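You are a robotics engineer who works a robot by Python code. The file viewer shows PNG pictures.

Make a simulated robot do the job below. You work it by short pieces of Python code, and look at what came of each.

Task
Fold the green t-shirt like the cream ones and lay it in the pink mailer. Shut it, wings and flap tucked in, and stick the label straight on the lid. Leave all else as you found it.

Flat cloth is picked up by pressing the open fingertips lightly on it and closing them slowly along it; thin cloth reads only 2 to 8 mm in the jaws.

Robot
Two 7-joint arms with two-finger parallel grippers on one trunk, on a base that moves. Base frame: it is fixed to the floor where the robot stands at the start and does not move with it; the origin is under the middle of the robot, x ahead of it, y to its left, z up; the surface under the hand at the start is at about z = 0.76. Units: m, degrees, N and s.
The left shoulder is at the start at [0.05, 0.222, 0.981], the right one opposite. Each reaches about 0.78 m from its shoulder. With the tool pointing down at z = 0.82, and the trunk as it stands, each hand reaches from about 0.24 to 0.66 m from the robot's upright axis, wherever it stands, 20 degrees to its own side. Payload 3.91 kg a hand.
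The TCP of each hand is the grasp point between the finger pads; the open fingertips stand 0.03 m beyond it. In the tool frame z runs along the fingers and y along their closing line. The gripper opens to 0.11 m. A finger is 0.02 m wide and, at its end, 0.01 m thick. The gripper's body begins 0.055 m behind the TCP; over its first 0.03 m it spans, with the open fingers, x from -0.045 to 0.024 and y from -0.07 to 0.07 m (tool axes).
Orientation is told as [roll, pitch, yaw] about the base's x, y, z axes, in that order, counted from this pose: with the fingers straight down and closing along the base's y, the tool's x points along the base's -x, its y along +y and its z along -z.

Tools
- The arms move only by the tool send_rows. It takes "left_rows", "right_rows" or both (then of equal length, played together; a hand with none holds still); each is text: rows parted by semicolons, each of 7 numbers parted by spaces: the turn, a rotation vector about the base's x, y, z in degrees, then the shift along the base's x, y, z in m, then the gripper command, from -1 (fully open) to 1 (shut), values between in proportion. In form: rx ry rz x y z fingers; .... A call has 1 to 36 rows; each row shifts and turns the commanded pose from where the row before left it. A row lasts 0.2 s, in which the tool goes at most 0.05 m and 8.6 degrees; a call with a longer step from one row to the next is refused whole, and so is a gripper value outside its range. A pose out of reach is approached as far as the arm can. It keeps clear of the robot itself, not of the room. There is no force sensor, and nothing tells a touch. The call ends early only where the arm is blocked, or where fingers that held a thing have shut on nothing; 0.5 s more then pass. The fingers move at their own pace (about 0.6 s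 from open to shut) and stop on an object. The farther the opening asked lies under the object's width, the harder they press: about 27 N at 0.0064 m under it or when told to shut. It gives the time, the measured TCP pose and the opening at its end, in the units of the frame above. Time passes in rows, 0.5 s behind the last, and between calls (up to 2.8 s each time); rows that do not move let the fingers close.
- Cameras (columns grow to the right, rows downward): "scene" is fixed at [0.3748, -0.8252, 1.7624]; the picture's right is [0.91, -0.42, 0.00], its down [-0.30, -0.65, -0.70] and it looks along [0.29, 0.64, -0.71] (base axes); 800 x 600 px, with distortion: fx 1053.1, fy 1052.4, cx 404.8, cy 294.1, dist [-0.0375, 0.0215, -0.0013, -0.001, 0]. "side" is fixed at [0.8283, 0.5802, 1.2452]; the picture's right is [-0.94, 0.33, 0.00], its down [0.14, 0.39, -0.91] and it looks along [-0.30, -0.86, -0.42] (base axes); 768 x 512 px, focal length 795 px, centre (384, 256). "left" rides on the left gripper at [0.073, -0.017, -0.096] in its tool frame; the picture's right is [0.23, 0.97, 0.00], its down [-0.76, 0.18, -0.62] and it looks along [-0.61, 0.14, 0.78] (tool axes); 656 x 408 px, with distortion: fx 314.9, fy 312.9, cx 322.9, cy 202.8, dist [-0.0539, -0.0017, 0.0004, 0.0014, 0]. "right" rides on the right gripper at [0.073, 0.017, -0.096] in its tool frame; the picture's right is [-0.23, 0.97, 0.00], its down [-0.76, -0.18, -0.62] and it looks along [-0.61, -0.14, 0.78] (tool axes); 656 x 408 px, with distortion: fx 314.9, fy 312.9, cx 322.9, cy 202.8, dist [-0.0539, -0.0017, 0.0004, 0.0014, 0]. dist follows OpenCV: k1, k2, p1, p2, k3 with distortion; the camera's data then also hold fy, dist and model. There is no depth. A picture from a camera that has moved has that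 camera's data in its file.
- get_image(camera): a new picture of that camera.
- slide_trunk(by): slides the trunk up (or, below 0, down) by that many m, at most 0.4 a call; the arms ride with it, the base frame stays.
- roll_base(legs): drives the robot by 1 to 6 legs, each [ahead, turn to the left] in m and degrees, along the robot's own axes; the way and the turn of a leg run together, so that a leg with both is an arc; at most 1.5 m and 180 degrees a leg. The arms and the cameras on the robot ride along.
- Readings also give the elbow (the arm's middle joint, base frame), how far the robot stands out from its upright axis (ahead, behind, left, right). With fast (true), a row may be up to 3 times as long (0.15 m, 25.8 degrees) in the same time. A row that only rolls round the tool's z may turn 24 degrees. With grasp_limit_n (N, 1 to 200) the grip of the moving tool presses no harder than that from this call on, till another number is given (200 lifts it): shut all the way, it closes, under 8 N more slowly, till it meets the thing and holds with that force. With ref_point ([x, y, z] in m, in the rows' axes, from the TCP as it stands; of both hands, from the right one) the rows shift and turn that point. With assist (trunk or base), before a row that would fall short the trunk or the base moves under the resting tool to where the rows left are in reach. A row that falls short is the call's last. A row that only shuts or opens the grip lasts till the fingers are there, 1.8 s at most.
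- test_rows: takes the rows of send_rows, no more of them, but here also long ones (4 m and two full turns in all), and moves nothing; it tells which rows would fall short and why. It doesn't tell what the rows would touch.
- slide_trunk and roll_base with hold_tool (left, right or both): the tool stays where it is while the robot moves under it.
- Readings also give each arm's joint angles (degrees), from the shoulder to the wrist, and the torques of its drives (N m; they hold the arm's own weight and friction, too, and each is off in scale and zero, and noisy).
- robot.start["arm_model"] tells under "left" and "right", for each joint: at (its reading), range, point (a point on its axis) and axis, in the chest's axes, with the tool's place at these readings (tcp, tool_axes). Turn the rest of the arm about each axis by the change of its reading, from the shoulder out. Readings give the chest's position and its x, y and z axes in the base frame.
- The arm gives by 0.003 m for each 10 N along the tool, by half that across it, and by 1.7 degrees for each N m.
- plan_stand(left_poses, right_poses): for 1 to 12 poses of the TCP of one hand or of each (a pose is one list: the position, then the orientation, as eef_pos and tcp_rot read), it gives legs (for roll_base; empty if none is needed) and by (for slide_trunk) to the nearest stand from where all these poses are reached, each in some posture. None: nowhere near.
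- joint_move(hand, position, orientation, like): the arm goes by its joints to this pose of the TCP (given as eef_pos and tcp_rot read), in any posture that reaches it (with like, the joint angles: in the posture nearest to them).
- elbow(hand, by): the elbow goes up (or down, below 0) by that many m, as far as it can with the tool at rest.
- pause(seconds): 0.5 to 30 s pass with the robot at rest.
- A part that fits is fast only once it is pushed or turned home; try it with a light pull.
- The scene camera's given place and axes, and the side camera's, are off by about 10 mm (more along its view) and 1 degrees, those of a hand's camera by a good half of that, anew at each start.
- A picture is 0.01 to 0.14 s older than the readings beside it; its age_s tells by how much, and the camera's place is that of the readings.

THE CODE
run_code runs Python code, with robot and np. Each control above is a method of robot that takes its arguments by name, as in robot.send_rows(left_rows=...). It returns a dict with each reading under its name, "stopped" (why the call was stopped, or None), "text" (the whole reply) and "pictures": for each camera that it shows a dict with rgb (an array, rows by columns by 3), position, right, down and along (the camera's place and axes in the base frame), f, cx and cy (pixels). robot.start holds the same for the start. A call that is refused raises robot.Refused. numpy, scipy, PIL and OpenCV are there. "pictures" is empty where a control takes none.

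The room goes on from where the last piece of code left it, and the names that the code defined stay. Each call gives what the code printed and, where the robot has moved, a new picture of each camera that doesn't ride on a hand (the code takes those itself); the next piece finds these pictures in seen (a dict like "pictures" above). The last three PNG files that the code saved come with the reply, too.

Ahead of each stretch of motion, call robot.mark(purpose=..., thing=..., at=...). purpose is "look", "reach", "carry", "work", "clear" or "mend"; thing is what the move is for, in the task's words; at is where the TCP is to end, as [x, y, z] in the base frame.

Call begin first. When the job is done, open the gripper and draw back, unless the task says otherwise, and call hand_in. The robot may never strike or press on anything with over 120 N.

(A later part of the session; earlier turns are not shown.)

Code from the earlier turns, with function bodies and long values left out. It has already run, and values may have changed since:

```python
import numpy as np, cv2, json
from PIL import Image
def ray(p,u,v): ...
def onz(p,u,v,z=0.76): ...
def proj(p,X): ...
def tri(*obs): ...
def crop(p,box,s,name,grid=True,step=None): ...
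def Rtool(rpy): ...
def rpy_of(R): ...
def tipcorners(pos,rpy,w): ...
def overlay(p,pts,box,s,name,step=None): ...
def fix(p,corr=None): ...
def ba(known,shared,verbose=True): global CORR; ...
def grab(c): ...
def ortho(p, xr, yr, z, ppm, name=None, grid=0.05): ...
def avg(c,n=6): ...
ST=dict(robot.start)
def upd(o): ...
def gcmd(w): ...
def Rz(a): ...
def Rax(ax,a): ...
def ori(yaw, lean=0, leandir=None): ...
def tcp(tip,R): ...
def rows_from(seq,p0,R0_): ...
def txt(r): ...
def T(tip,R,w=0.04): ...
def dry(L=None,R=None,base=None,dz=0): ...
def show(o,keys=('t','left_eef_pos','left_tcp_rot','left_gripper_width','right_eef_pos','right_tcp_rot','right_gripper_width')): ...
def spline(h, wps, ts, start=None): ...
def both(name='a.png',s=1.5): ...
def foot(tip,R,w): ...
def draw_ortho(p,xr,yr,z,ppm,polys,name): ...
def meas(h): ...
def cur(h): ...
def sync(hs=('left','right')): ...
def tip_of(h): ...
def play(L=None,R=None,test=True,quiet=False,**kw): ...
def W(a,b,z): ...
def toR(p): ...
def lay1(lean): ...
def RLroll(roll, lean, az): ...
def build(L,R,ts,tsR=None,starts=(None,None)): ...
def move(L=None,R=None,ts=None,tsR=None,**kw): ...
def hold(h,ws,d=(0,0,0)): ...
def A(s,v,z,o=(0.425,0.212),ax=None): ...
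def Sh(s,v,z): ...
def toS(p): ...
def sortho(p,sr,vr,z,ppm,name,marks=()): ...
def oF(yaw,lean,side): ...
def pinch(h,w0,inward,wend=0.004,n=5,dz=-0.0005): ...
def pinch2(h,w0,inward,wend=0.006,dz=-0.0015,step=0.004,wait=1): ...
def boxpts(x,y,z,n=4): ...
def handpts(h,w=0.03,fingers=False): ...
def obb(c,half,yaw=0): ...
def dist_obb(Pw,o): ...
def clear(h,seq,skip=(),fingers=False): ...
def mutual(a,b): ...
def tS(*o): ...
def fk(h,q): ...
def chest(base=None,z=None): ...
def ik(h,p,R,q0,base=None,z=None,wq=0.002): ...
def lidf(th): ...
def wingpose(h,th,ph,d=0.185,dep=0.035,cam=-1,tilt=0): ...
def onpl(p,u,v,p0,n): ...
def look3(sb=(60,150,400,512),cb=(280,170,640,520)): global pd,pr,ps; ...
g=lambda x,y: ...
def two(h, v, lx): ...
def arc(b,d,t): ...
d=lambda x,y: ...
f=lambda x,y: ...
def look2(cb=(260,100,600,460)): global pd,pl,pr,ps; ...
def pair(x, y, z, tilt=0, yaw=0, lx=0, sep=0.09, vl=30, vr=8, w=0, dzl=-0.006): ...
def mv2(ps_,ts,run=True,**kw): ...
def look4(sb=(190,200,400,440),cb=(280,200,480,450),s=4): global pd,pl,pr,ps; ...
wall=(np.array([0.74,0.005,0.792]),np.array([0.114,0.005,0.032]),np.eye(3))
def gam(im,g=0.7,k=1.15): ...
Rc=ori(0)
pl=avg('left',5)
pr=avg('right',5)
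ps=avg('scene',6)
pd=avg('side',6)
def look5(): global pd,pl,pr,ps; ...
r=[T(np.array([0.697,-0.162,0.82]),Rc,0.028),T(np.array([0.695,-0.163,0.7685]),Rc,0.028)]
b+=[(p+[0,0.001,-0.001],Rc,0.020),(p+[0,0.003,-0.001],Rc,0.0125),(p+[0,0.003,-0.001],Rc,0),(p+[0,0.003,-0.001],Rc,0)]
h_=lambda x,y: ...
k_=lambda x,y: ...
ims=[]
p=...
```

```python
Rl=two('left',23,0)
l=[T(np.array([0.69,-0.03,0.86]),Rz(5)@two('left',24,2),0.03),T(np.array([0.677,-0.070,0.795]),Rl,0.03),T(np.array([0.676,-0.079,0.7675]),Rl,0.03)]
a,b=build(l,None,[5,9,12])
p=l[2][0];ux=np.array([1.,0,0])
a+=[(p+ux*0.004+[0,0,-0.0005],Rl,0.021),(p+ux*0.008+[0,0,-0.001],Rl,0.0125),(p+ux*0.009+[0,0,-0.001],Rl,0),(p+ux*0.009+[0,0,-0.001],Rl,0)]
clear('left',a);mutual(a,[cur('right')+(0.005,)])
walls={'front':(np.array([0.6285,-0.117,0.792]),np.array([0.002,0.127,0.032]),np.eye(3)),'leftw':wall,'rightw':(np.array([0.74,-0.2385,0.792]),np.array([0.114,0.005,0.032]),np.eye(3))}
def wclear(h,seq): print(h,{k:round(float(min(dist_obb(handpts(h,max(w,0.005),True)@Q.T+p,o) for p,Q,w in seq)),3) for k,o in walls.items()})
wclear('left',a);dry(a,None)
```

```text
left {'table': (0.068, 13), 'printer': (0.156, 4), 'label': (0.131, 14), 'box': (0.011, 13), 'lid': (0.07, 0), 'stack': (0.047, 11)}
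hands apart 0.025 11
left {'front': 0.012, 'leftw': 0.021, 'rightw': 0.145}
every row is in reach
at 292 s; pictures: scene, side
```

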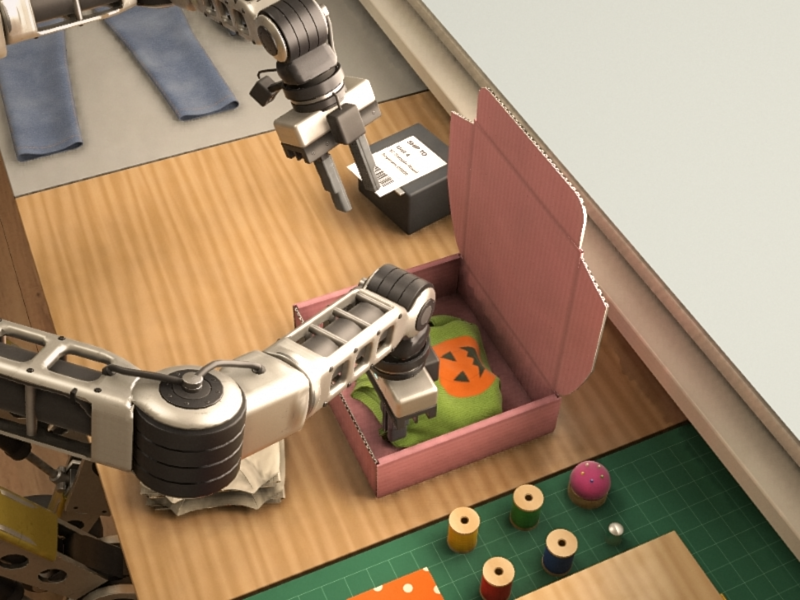

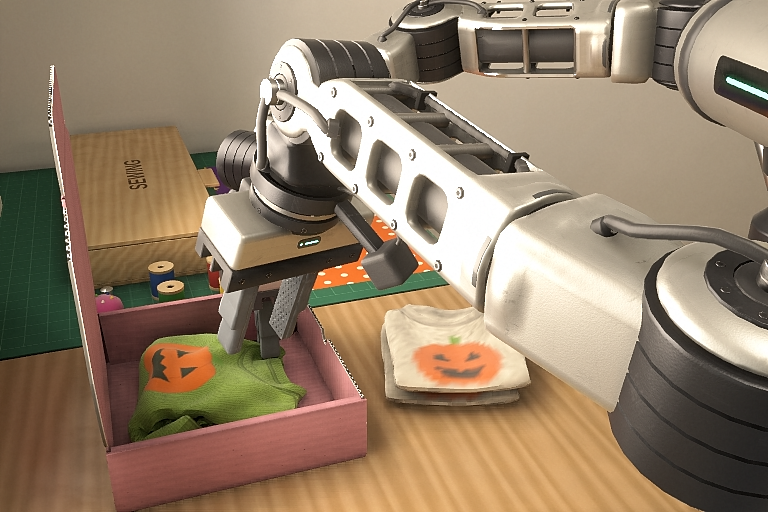

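```python
robot.mark(purpose='reach',thing='green t-shirt',at=[float(x) for x in p])
o=play(a,None)
if ST['left_gripper_width']>0.0015:
    l=[T(np.array([0.692,-0.070,0.815]),Rl,0),T(np.array([0.730,-0.056,0.872]),Rl,0)]
    r=[T(np.array([0.684,-0.171,0.817]),Rc,0),T(np.array([0.722,-0.158,0.874]),Rc,0)]
    a,b=build(l,r,[4,9]);clear('left',a);clear('right',b);mutual(a,b)
    robot.mark(purpose='work',thing='green t-shirt',at=[float(x) for x in l[-1][0]])
    o=play(a,b)
look5()
```

```text
left tip [ 0.6846 -0.0793  0.7703] err mm [-0.4 -0.3  3.8] deg [-0.  -0.1 -0.2] w 0.0032 q [68.9, 8.9, -83.4, 71.0, 75.7, -64.0, -16.8]
t 300.7 stopped None chest z 1.1032
left {'table': (0.075, 0), 'printer': (0.148, 7), 'label': (0.128, 6), 'box': (0.019, 0), 'lid': (0.051, 8), 'stack': (0.058, 0)}
right {'table': (0.107, 0), 'printer': (0.261, 7), 'label': (0.259, 6), 'box': (0.043, 0), 'lid': (0.079, 8), 'stack': (0.097, 0)}
hands apart 0.024 2
left tip [ 0.7298 -0.0554  0.8728] err mm [-0.1  0.5  0.9] deg [ 0.3  0.1 -0.1] w 0.0032 q [79.4, 11.8, -77.7, 69.0, 85.0, -74.3, -21.9]
right tip [ 0.7224 -0.1579  0.8741] err mm [0.5 0.  0.1] deg [ 0.2  0.1 -0.1] w 0.0043 q [94.6, 23.6, -100.3, 66.3, -82.5, 84.0, -151.5]
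t 303.0 stopped None chest z 1.1031
at 303 s; pictures: scene, side, a.png, b.png, c.png
```

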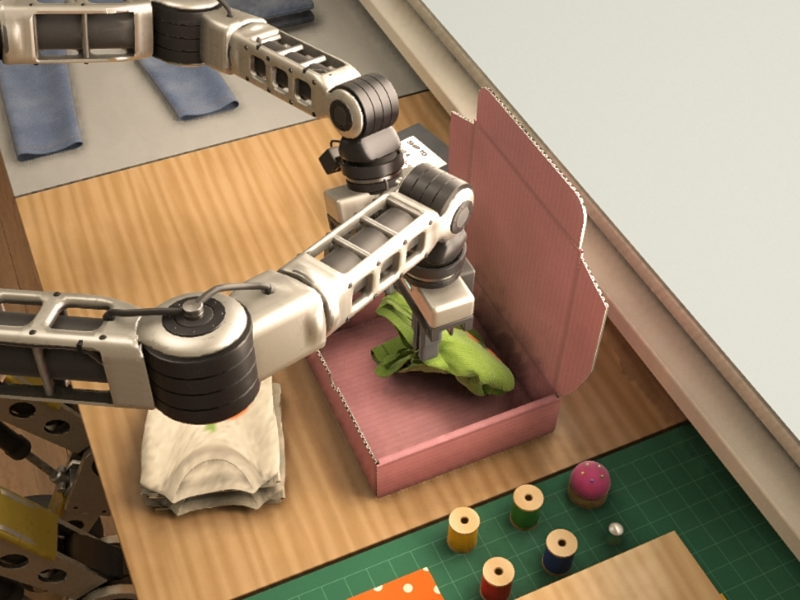

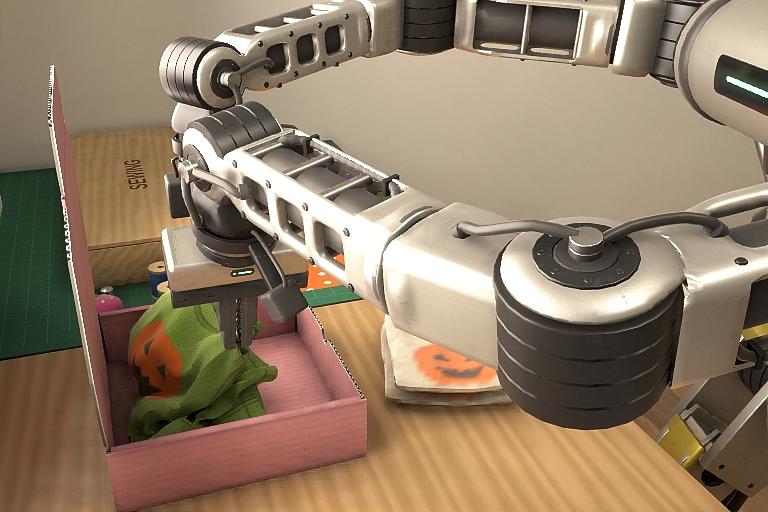

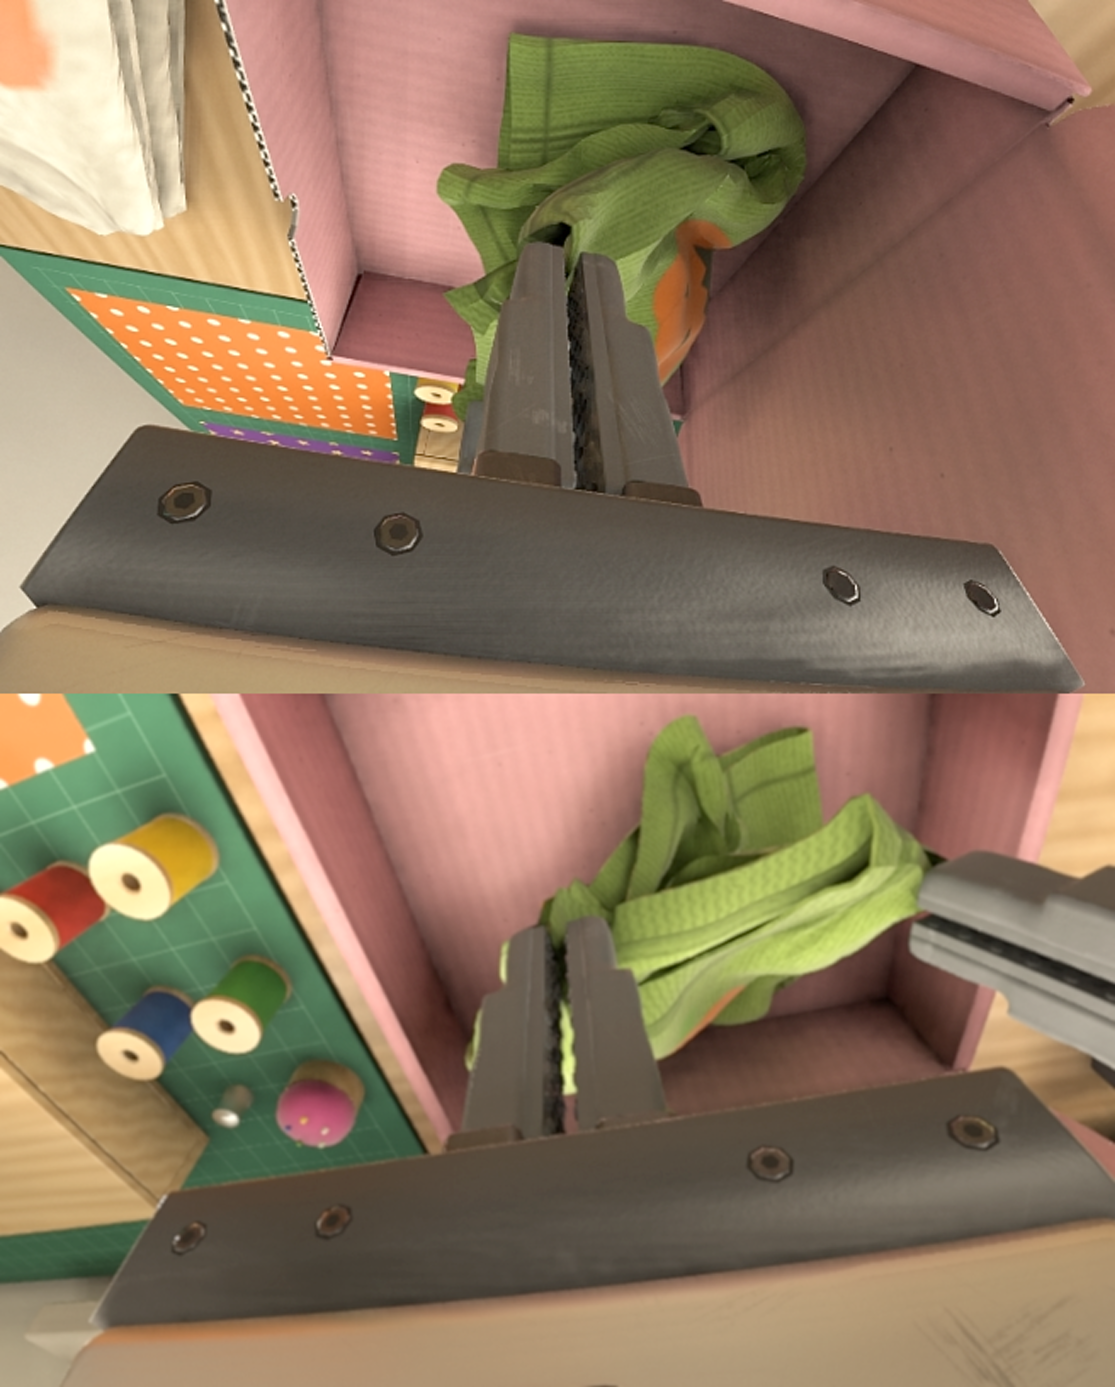

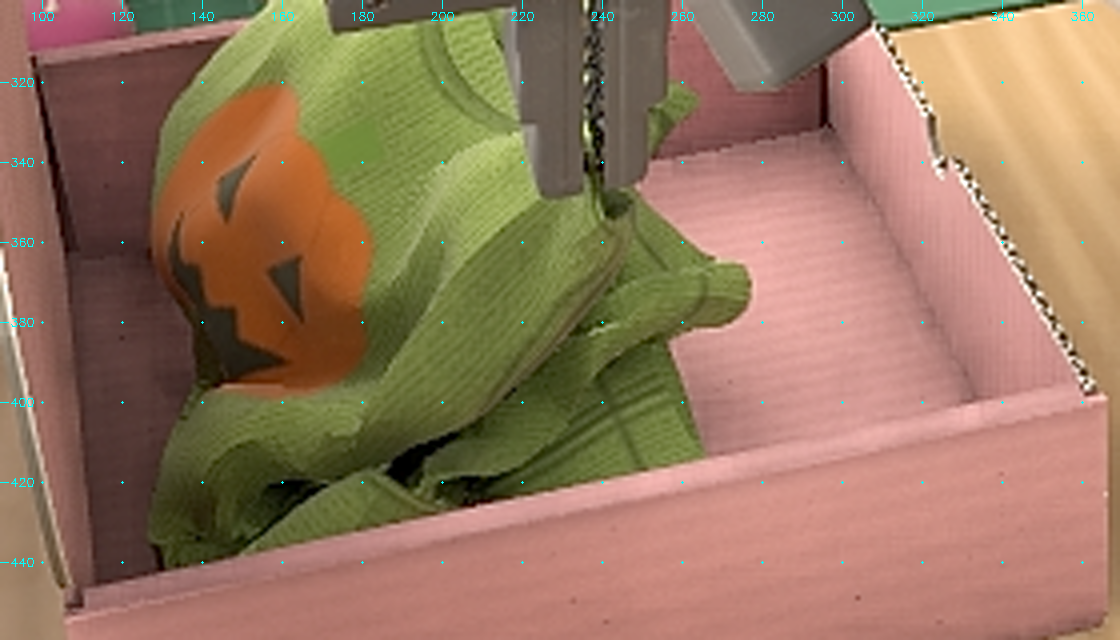

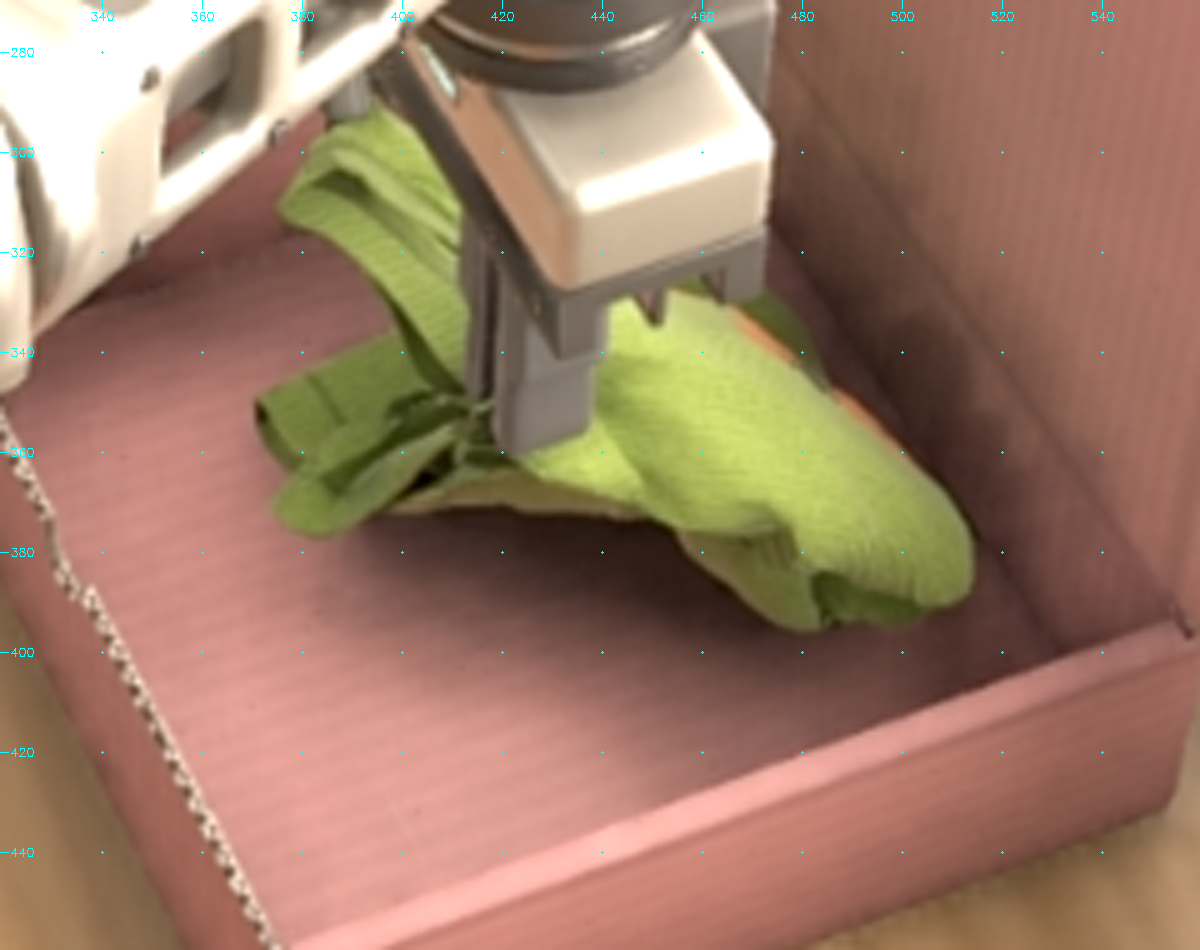

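```python
r=[T(np.array(t),Rc,0) for t in((0.697,-0.168,0.825),(0.685,-0.170,0.790),(0.683,-0.158,0.776))]
l=[T(np.array(t),Rl,0) for t in((0.712,-0.068,0.85),(0.696,-0.071,0.818),(0.688,-0.055,0.777))]
a,b=build(l,r,[4,8,13]);clear('left',a);clear('right',b);mutual(a,b);wclear('left',a)
robot.mark(purpose='work',thing='green t-shirt',at=[float(x) for x in l[-1][0]])
o=play(a,b);look5()
```

```text
left {'table': (0.078, 12), 'printer': (0.141, 12), 'label': (0.119, 12), 'box': (0.022, 12), 'lid': (0.054, 0), 'stack': (0.069, 12)}
right {'table': (0.101, 12), 'printer': (0.249, 12), 'label': (0.243, 12), 'box': (0.037, 12), 'lid': (0.083, 0), 'stack': (0.091, 12)}
hands apart 0.023 6
left {'front': 0.023, 'leftw': 0.02, 'rightw': 0.153}
left tip [ 0.6873 -0.0548  0.7776] err mm [-0.7  0.1  0.7] deg [ 0.2 -0.  -0.1] w 0.0032 q [69.1, 13.6, -82.5, 76.2, 76.1, -65.4, -16.5]
right tip [ 0.6834 -0.1581  0.7762] err mm [ 0.5 -0.2  0.2] deg [ 0.2  0.1 -0.1] w 0.0043 q [85.7, 28.7, -104.1, 76.4, -89.7, 73.4, -145.3]
t 306.2 stopped None chest z 1.1032
at 306 s; pictures: scene, side, a.png, b.png, c.png
```

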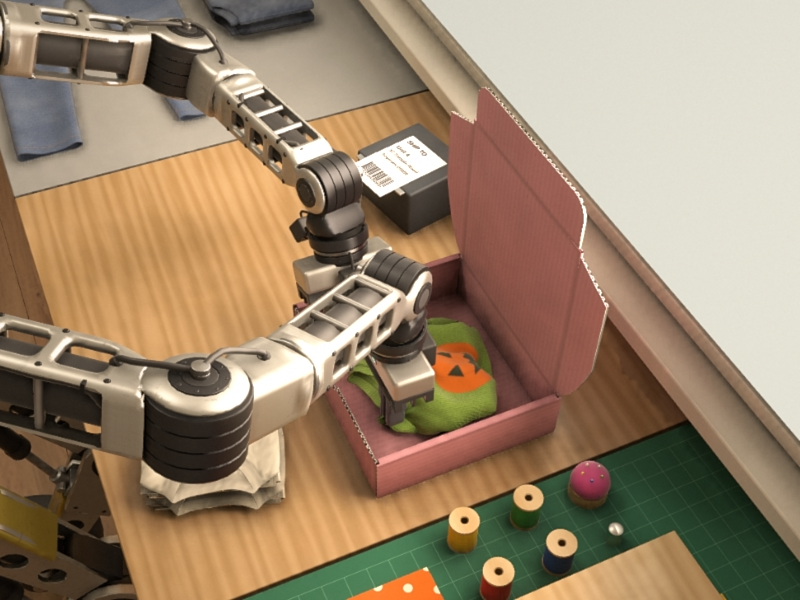

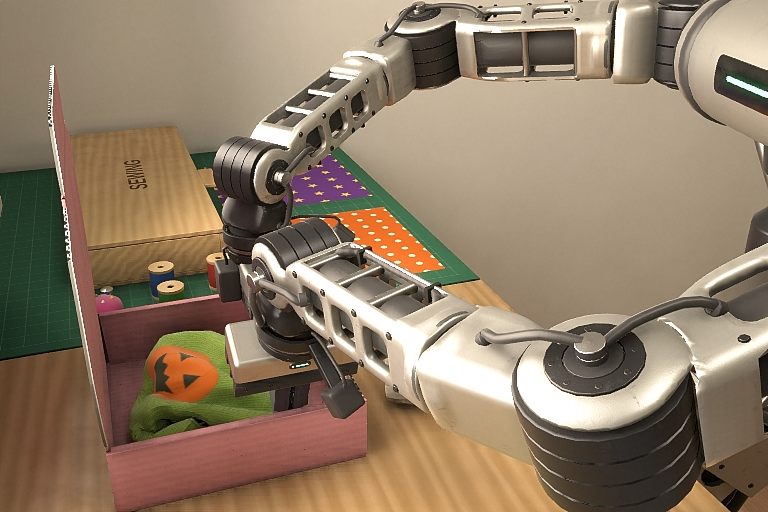

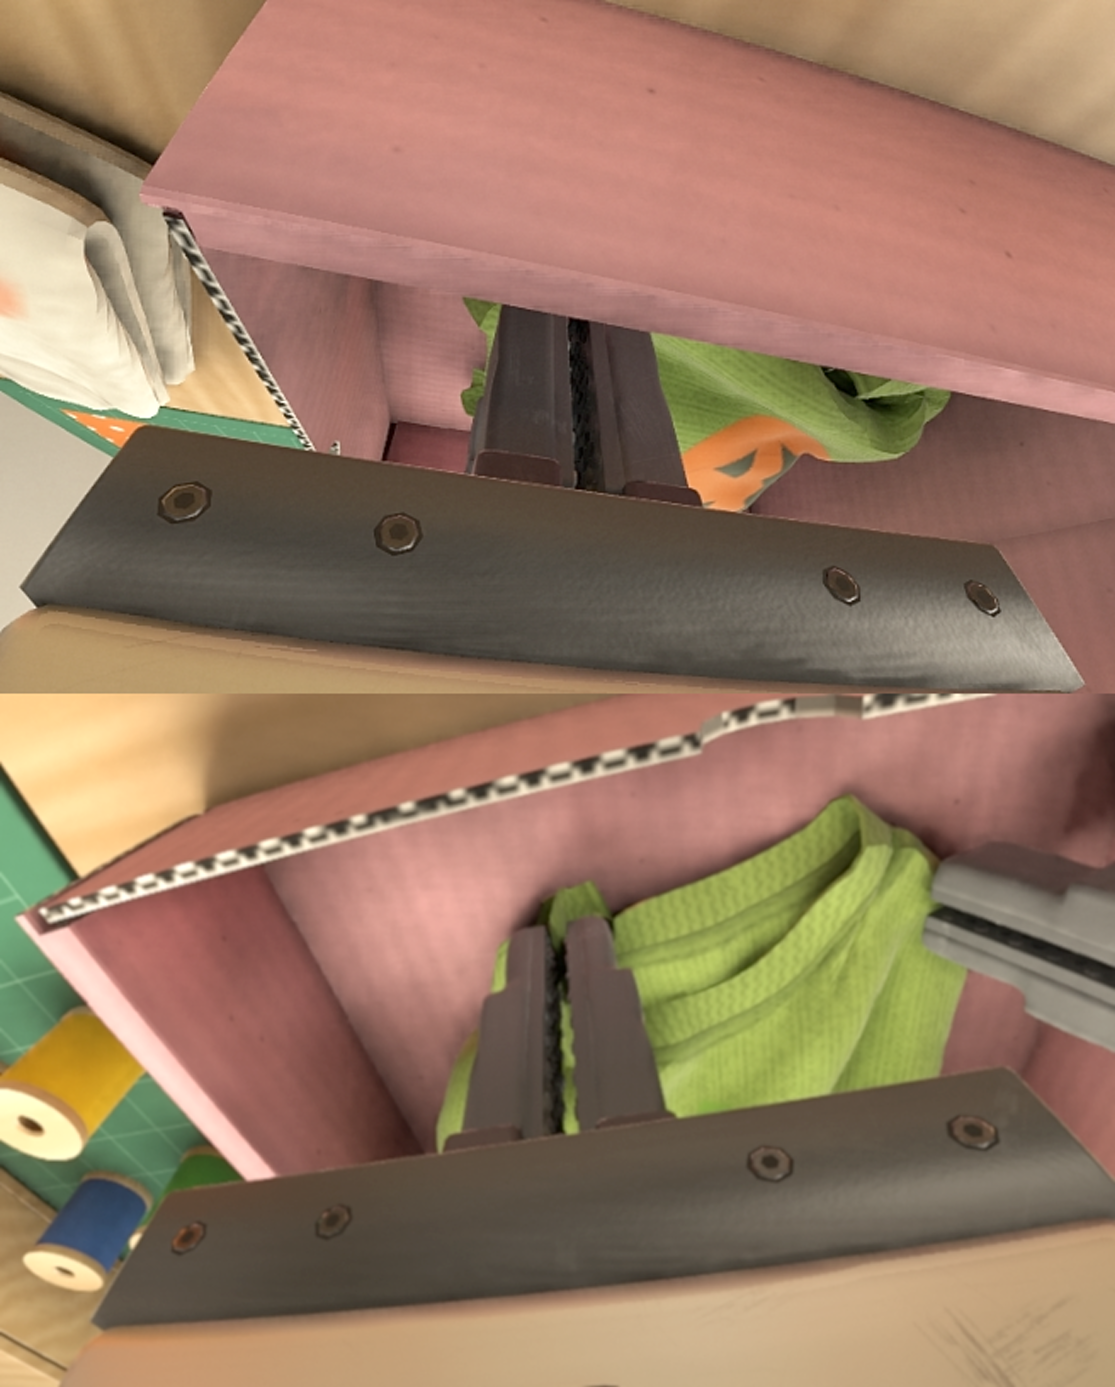

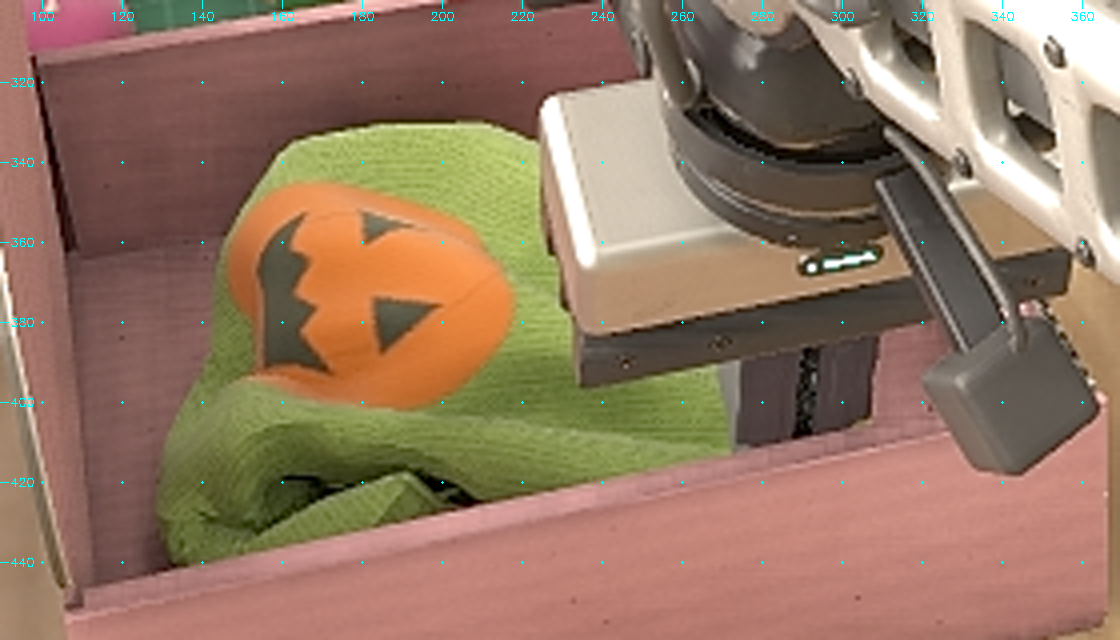

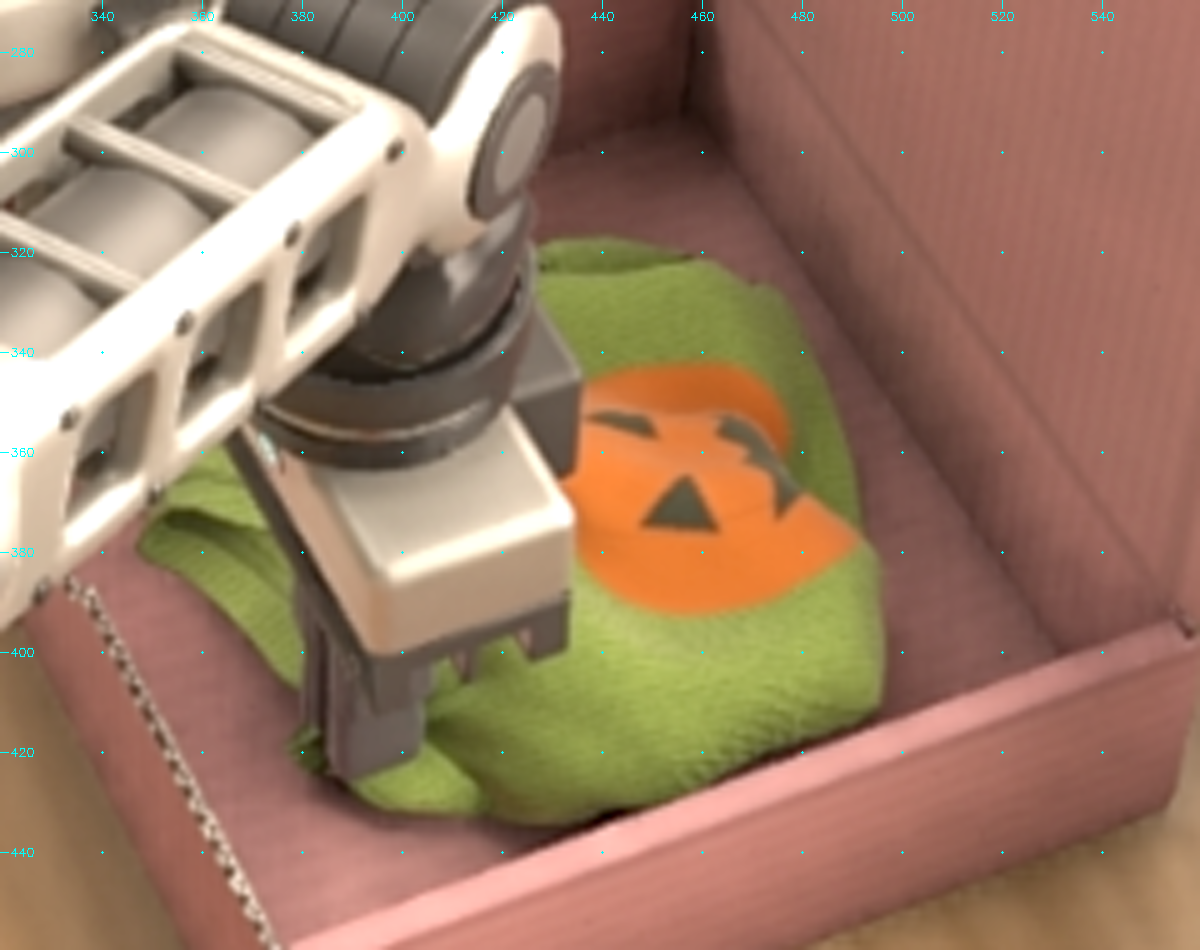

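```python
r=[T(np.array([0.683,-0.158,0.773]),Rc,0.022),T(np.array([0.686,-0.159,0.815]),Rc,0.028),T(np.array([0.76,-0.16,0.865]),Rc,0.03)]
l=[T(np.array([0.688,-0.055,0.774]),Rl,0.022),T(np.array([0.688,-0.036,0.82]),Rl,0.03),T(np.array([0.715,0.02,0.91]),two('left',22,3),0.035)]
a,b=build(l,r,[3,6,11]);clear('left',a);clear('right',b);mutual(a,b);wclear('left',a)
robot.mark(purpose='clear',thing='green t-shirt',at=[float(x) for x in l[-1][0]])
o=play(a,b);look5()
def quad(z=0.775):
    ims=[]
    for p in(ps,pl,pd,pr):
        q=dict(p);q['rgb']=gam(p['rgb']);ortho(q,(0.62,0.87),(-0.25,0.02),z,2400,'t.png');ims.append(np.array(Image.open('t.png')))
    B,C=Image.open('b.png').copy(),Image.open('c.png').copy()
    Image.fromarray(np.vstack([np.hstack(ims[:2]),np.hstack(ims[2:])])).save('a.png');B.save('b.png');C.save('c.png')
quad()
```

```text
left {'table': (0.075, 2), 'printer': (0.14, 2), 'label': (0.119, 2), 'box': (0.019, 2), 'lid': (0.07, 10), 'stack': (0.066, 2)}
right {'table': (0.098, 2), 'printer': (0.248, 9), 'label': (0.242, 2), 'box': (0.034, 2), 'lid': (0.041, 10), 'stack': (0.088, 2)}
hands apart 0.027 2
left {'front': 0.02, 'leftw': 0.019, 'rightw': 0.169}
left tip [0.7141 0.0203 0.9105] err mm [-0.8  0.4  0.5] deg [-0.1  0.1  0.1] w 0.0337 q [80.9, 27.3, -75.3, 89.8, 85.1, -78.3, -16.4]
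right tip [ 0.7605 -0.1597  0.8653] err mm [0.6 0.2 0.3] deg [ 0.2  0.1 -0.1] w 0.0291 q [91.7, 15.0, -98.8, 48.5, -83.0, 84.8, -160.3]
t 309.2 stopped None chest z 1.1036
at 309 s; pictures: scene, side, a.png, b.png, c.png
```

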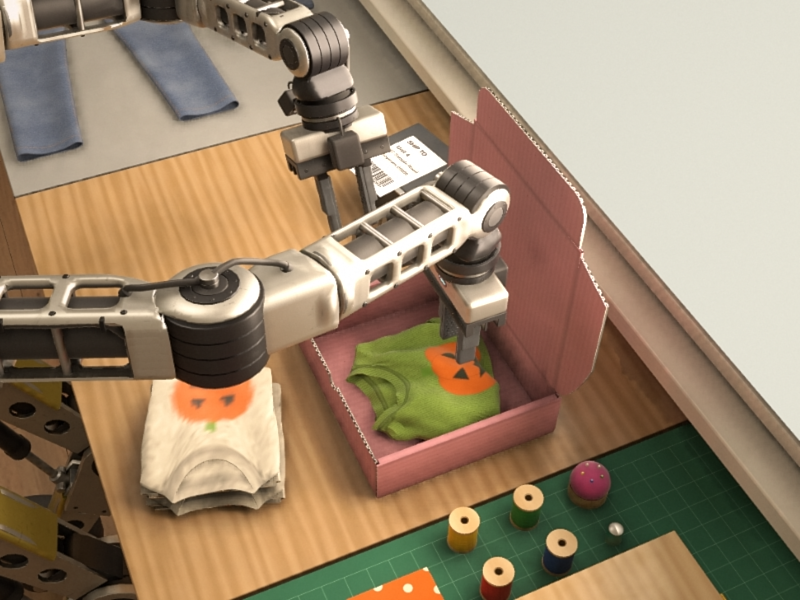

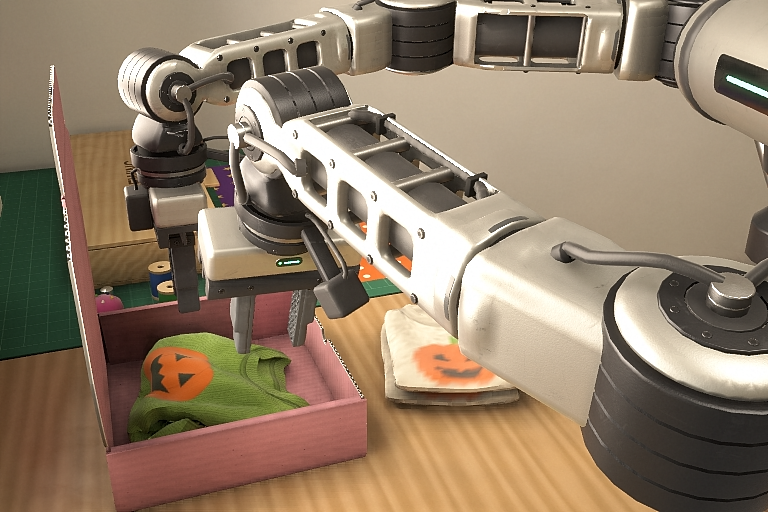

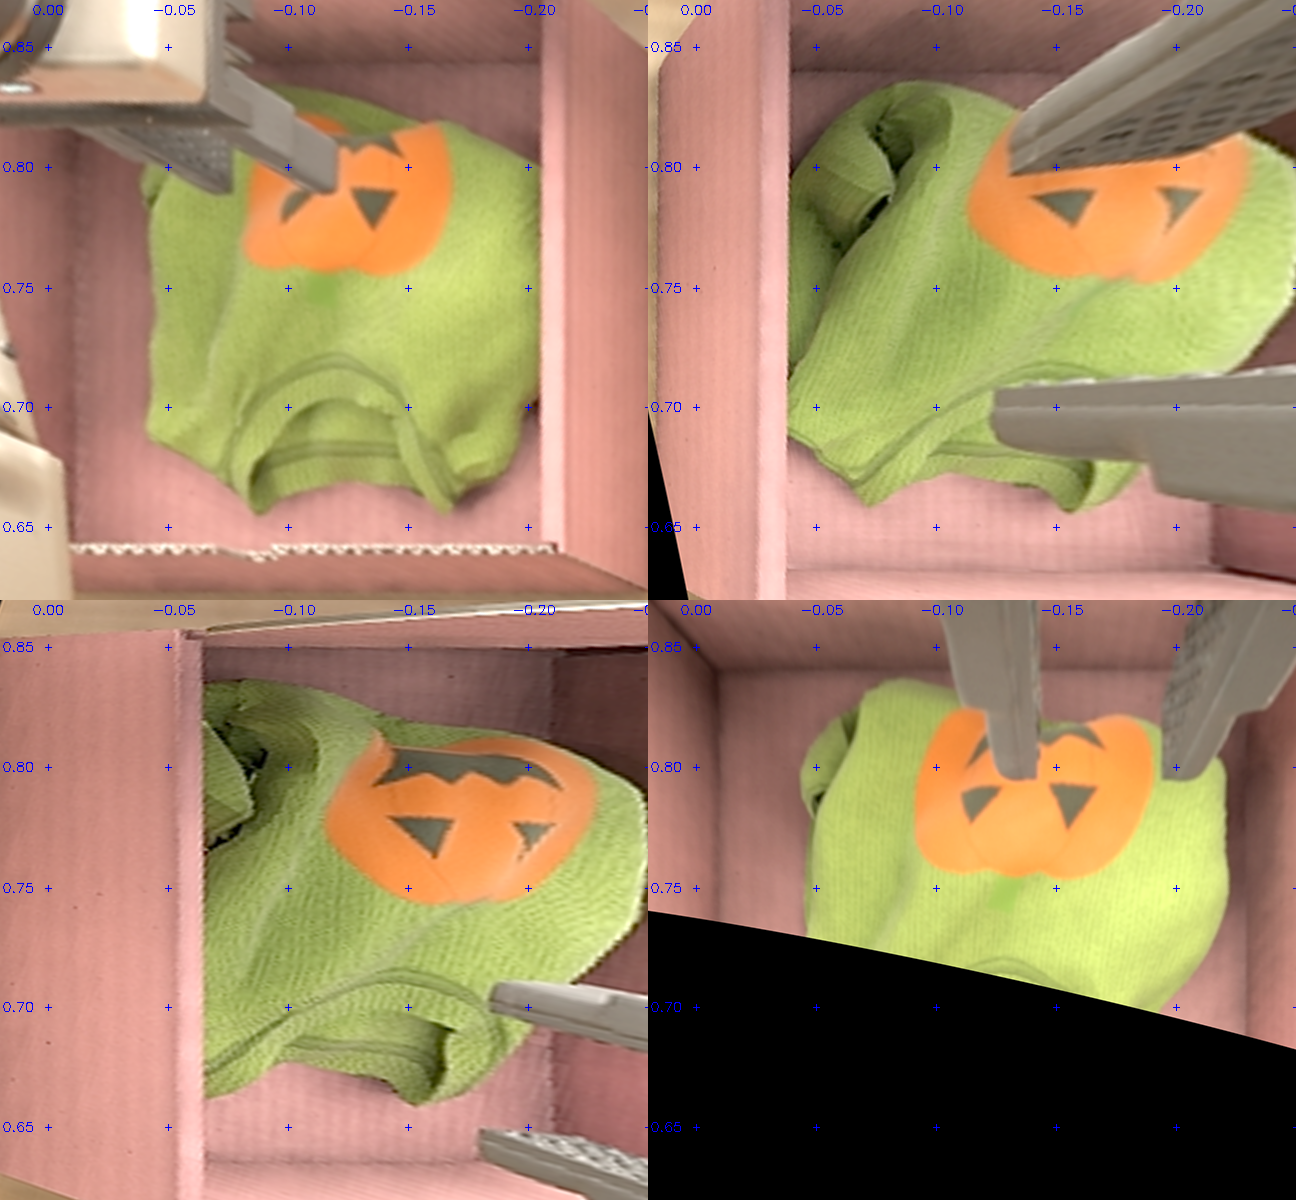

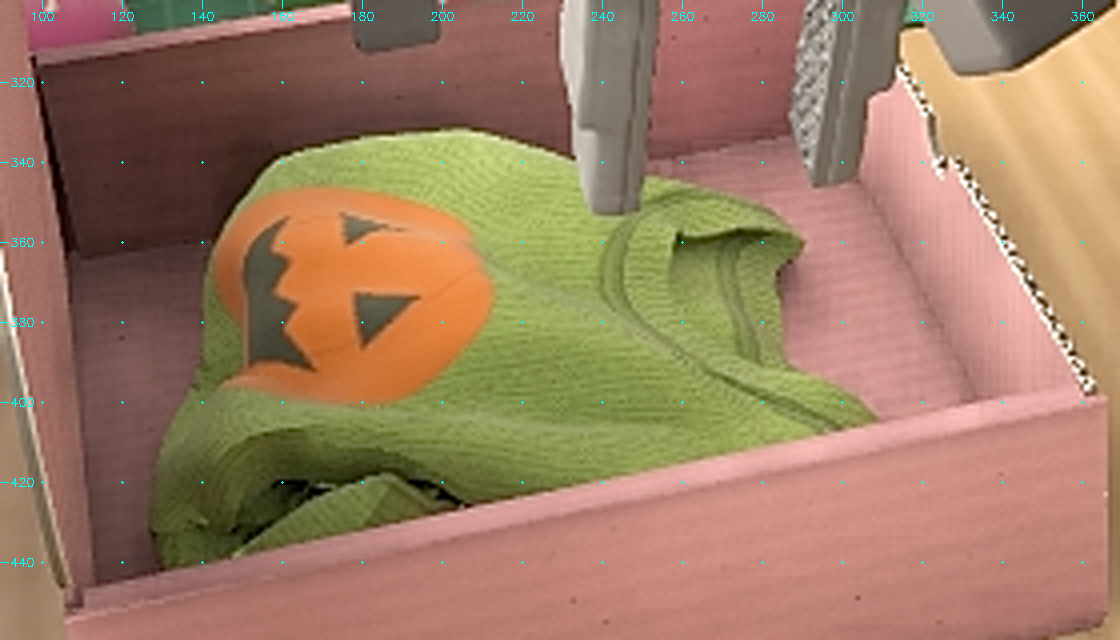

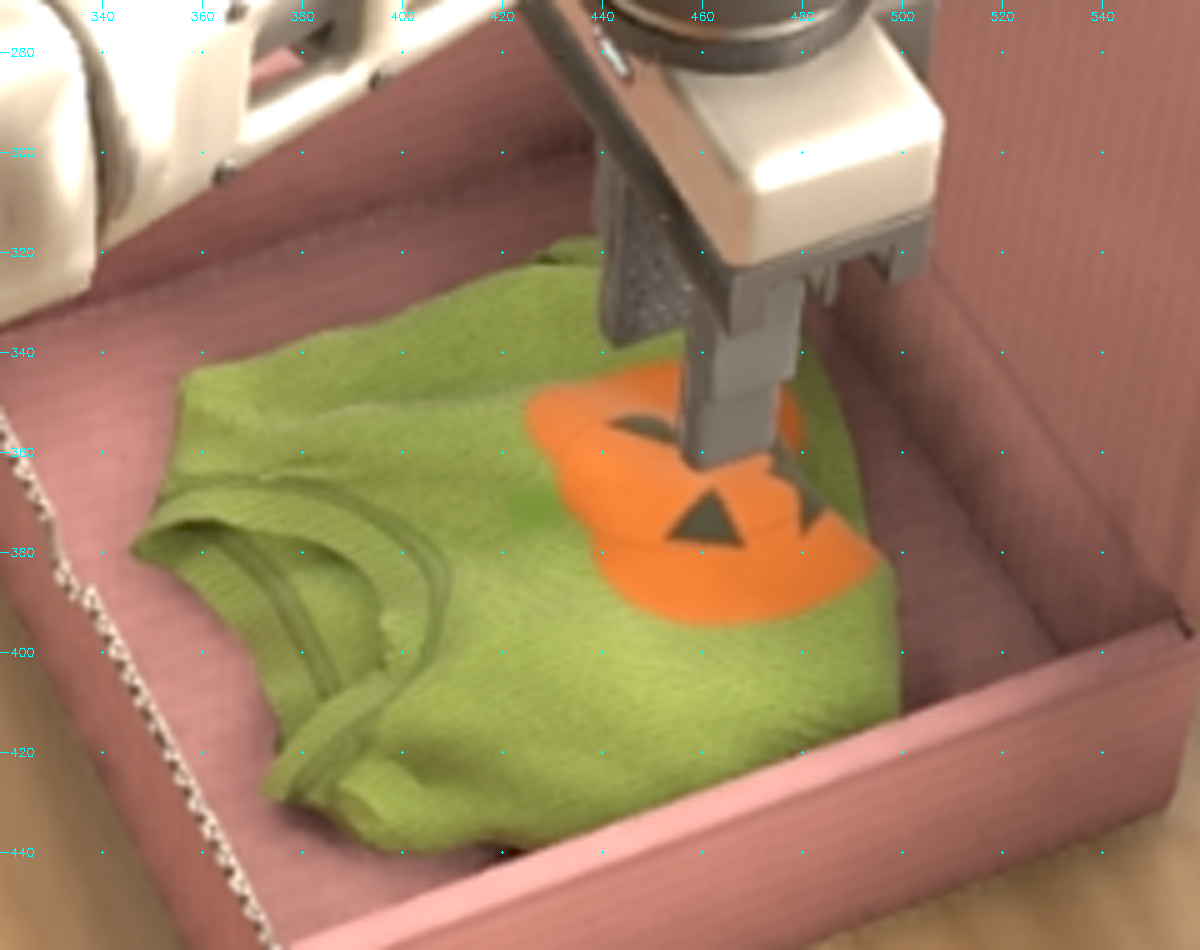

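```python
r=[T(np.array([0.767,-0.166,0.815]),Rc,0.034),T(np.array([0.770,-0.162,0.787]),Rc,0.034),T(np.array([0.772,-0.160,0.7735]),Rc,0.034)]
a,b=build(None,r,[3,7,11]);clear('right',b)
robot.mark(purpose='work',thing='green t-shirt',at=[float(x) for x in r[-1][0]])
o=play(None,b)
o=move(None,[T(np.array([0.772,-0.160,0.80]),Rc,0.034),T(np.array([0.765,-0.15,0.87]),Rc,0.034)],[3,7]);look5();quad(0.785)
```

```text
right {'table': (0.098, 10), 'printer': (0.219, 10), 'label': (0.226, 10), 'box': (0.035, 10), 'lid': (0.029, 10), 'stack': (0.141, 10)}
right tip [ 0.7719 -0.1601  0.775 ] err mm [-0.1 -0.2  1.5] deg [ 0.1 -0.  -0.1] w 0.0321 q [81.8, 7.9, -100.0, 34.1, -85.2, 77.0, -167.0]
t 311.7 stopped None chest z 1.1036
right tip [ 0.7654 -0.1502  0.871 ] err mm [ 0.3 -0.2  1. ] deg [ 0.  -0.1  0. ] w 0.0352 q [91.8, 13.1, -97.9, 46.9, -83.6, 85.6, -160.0]
t 313.5 stopped None chest z 1.1036
at 314 s; pictures: scene, side, a.png, b.png, c.png
```

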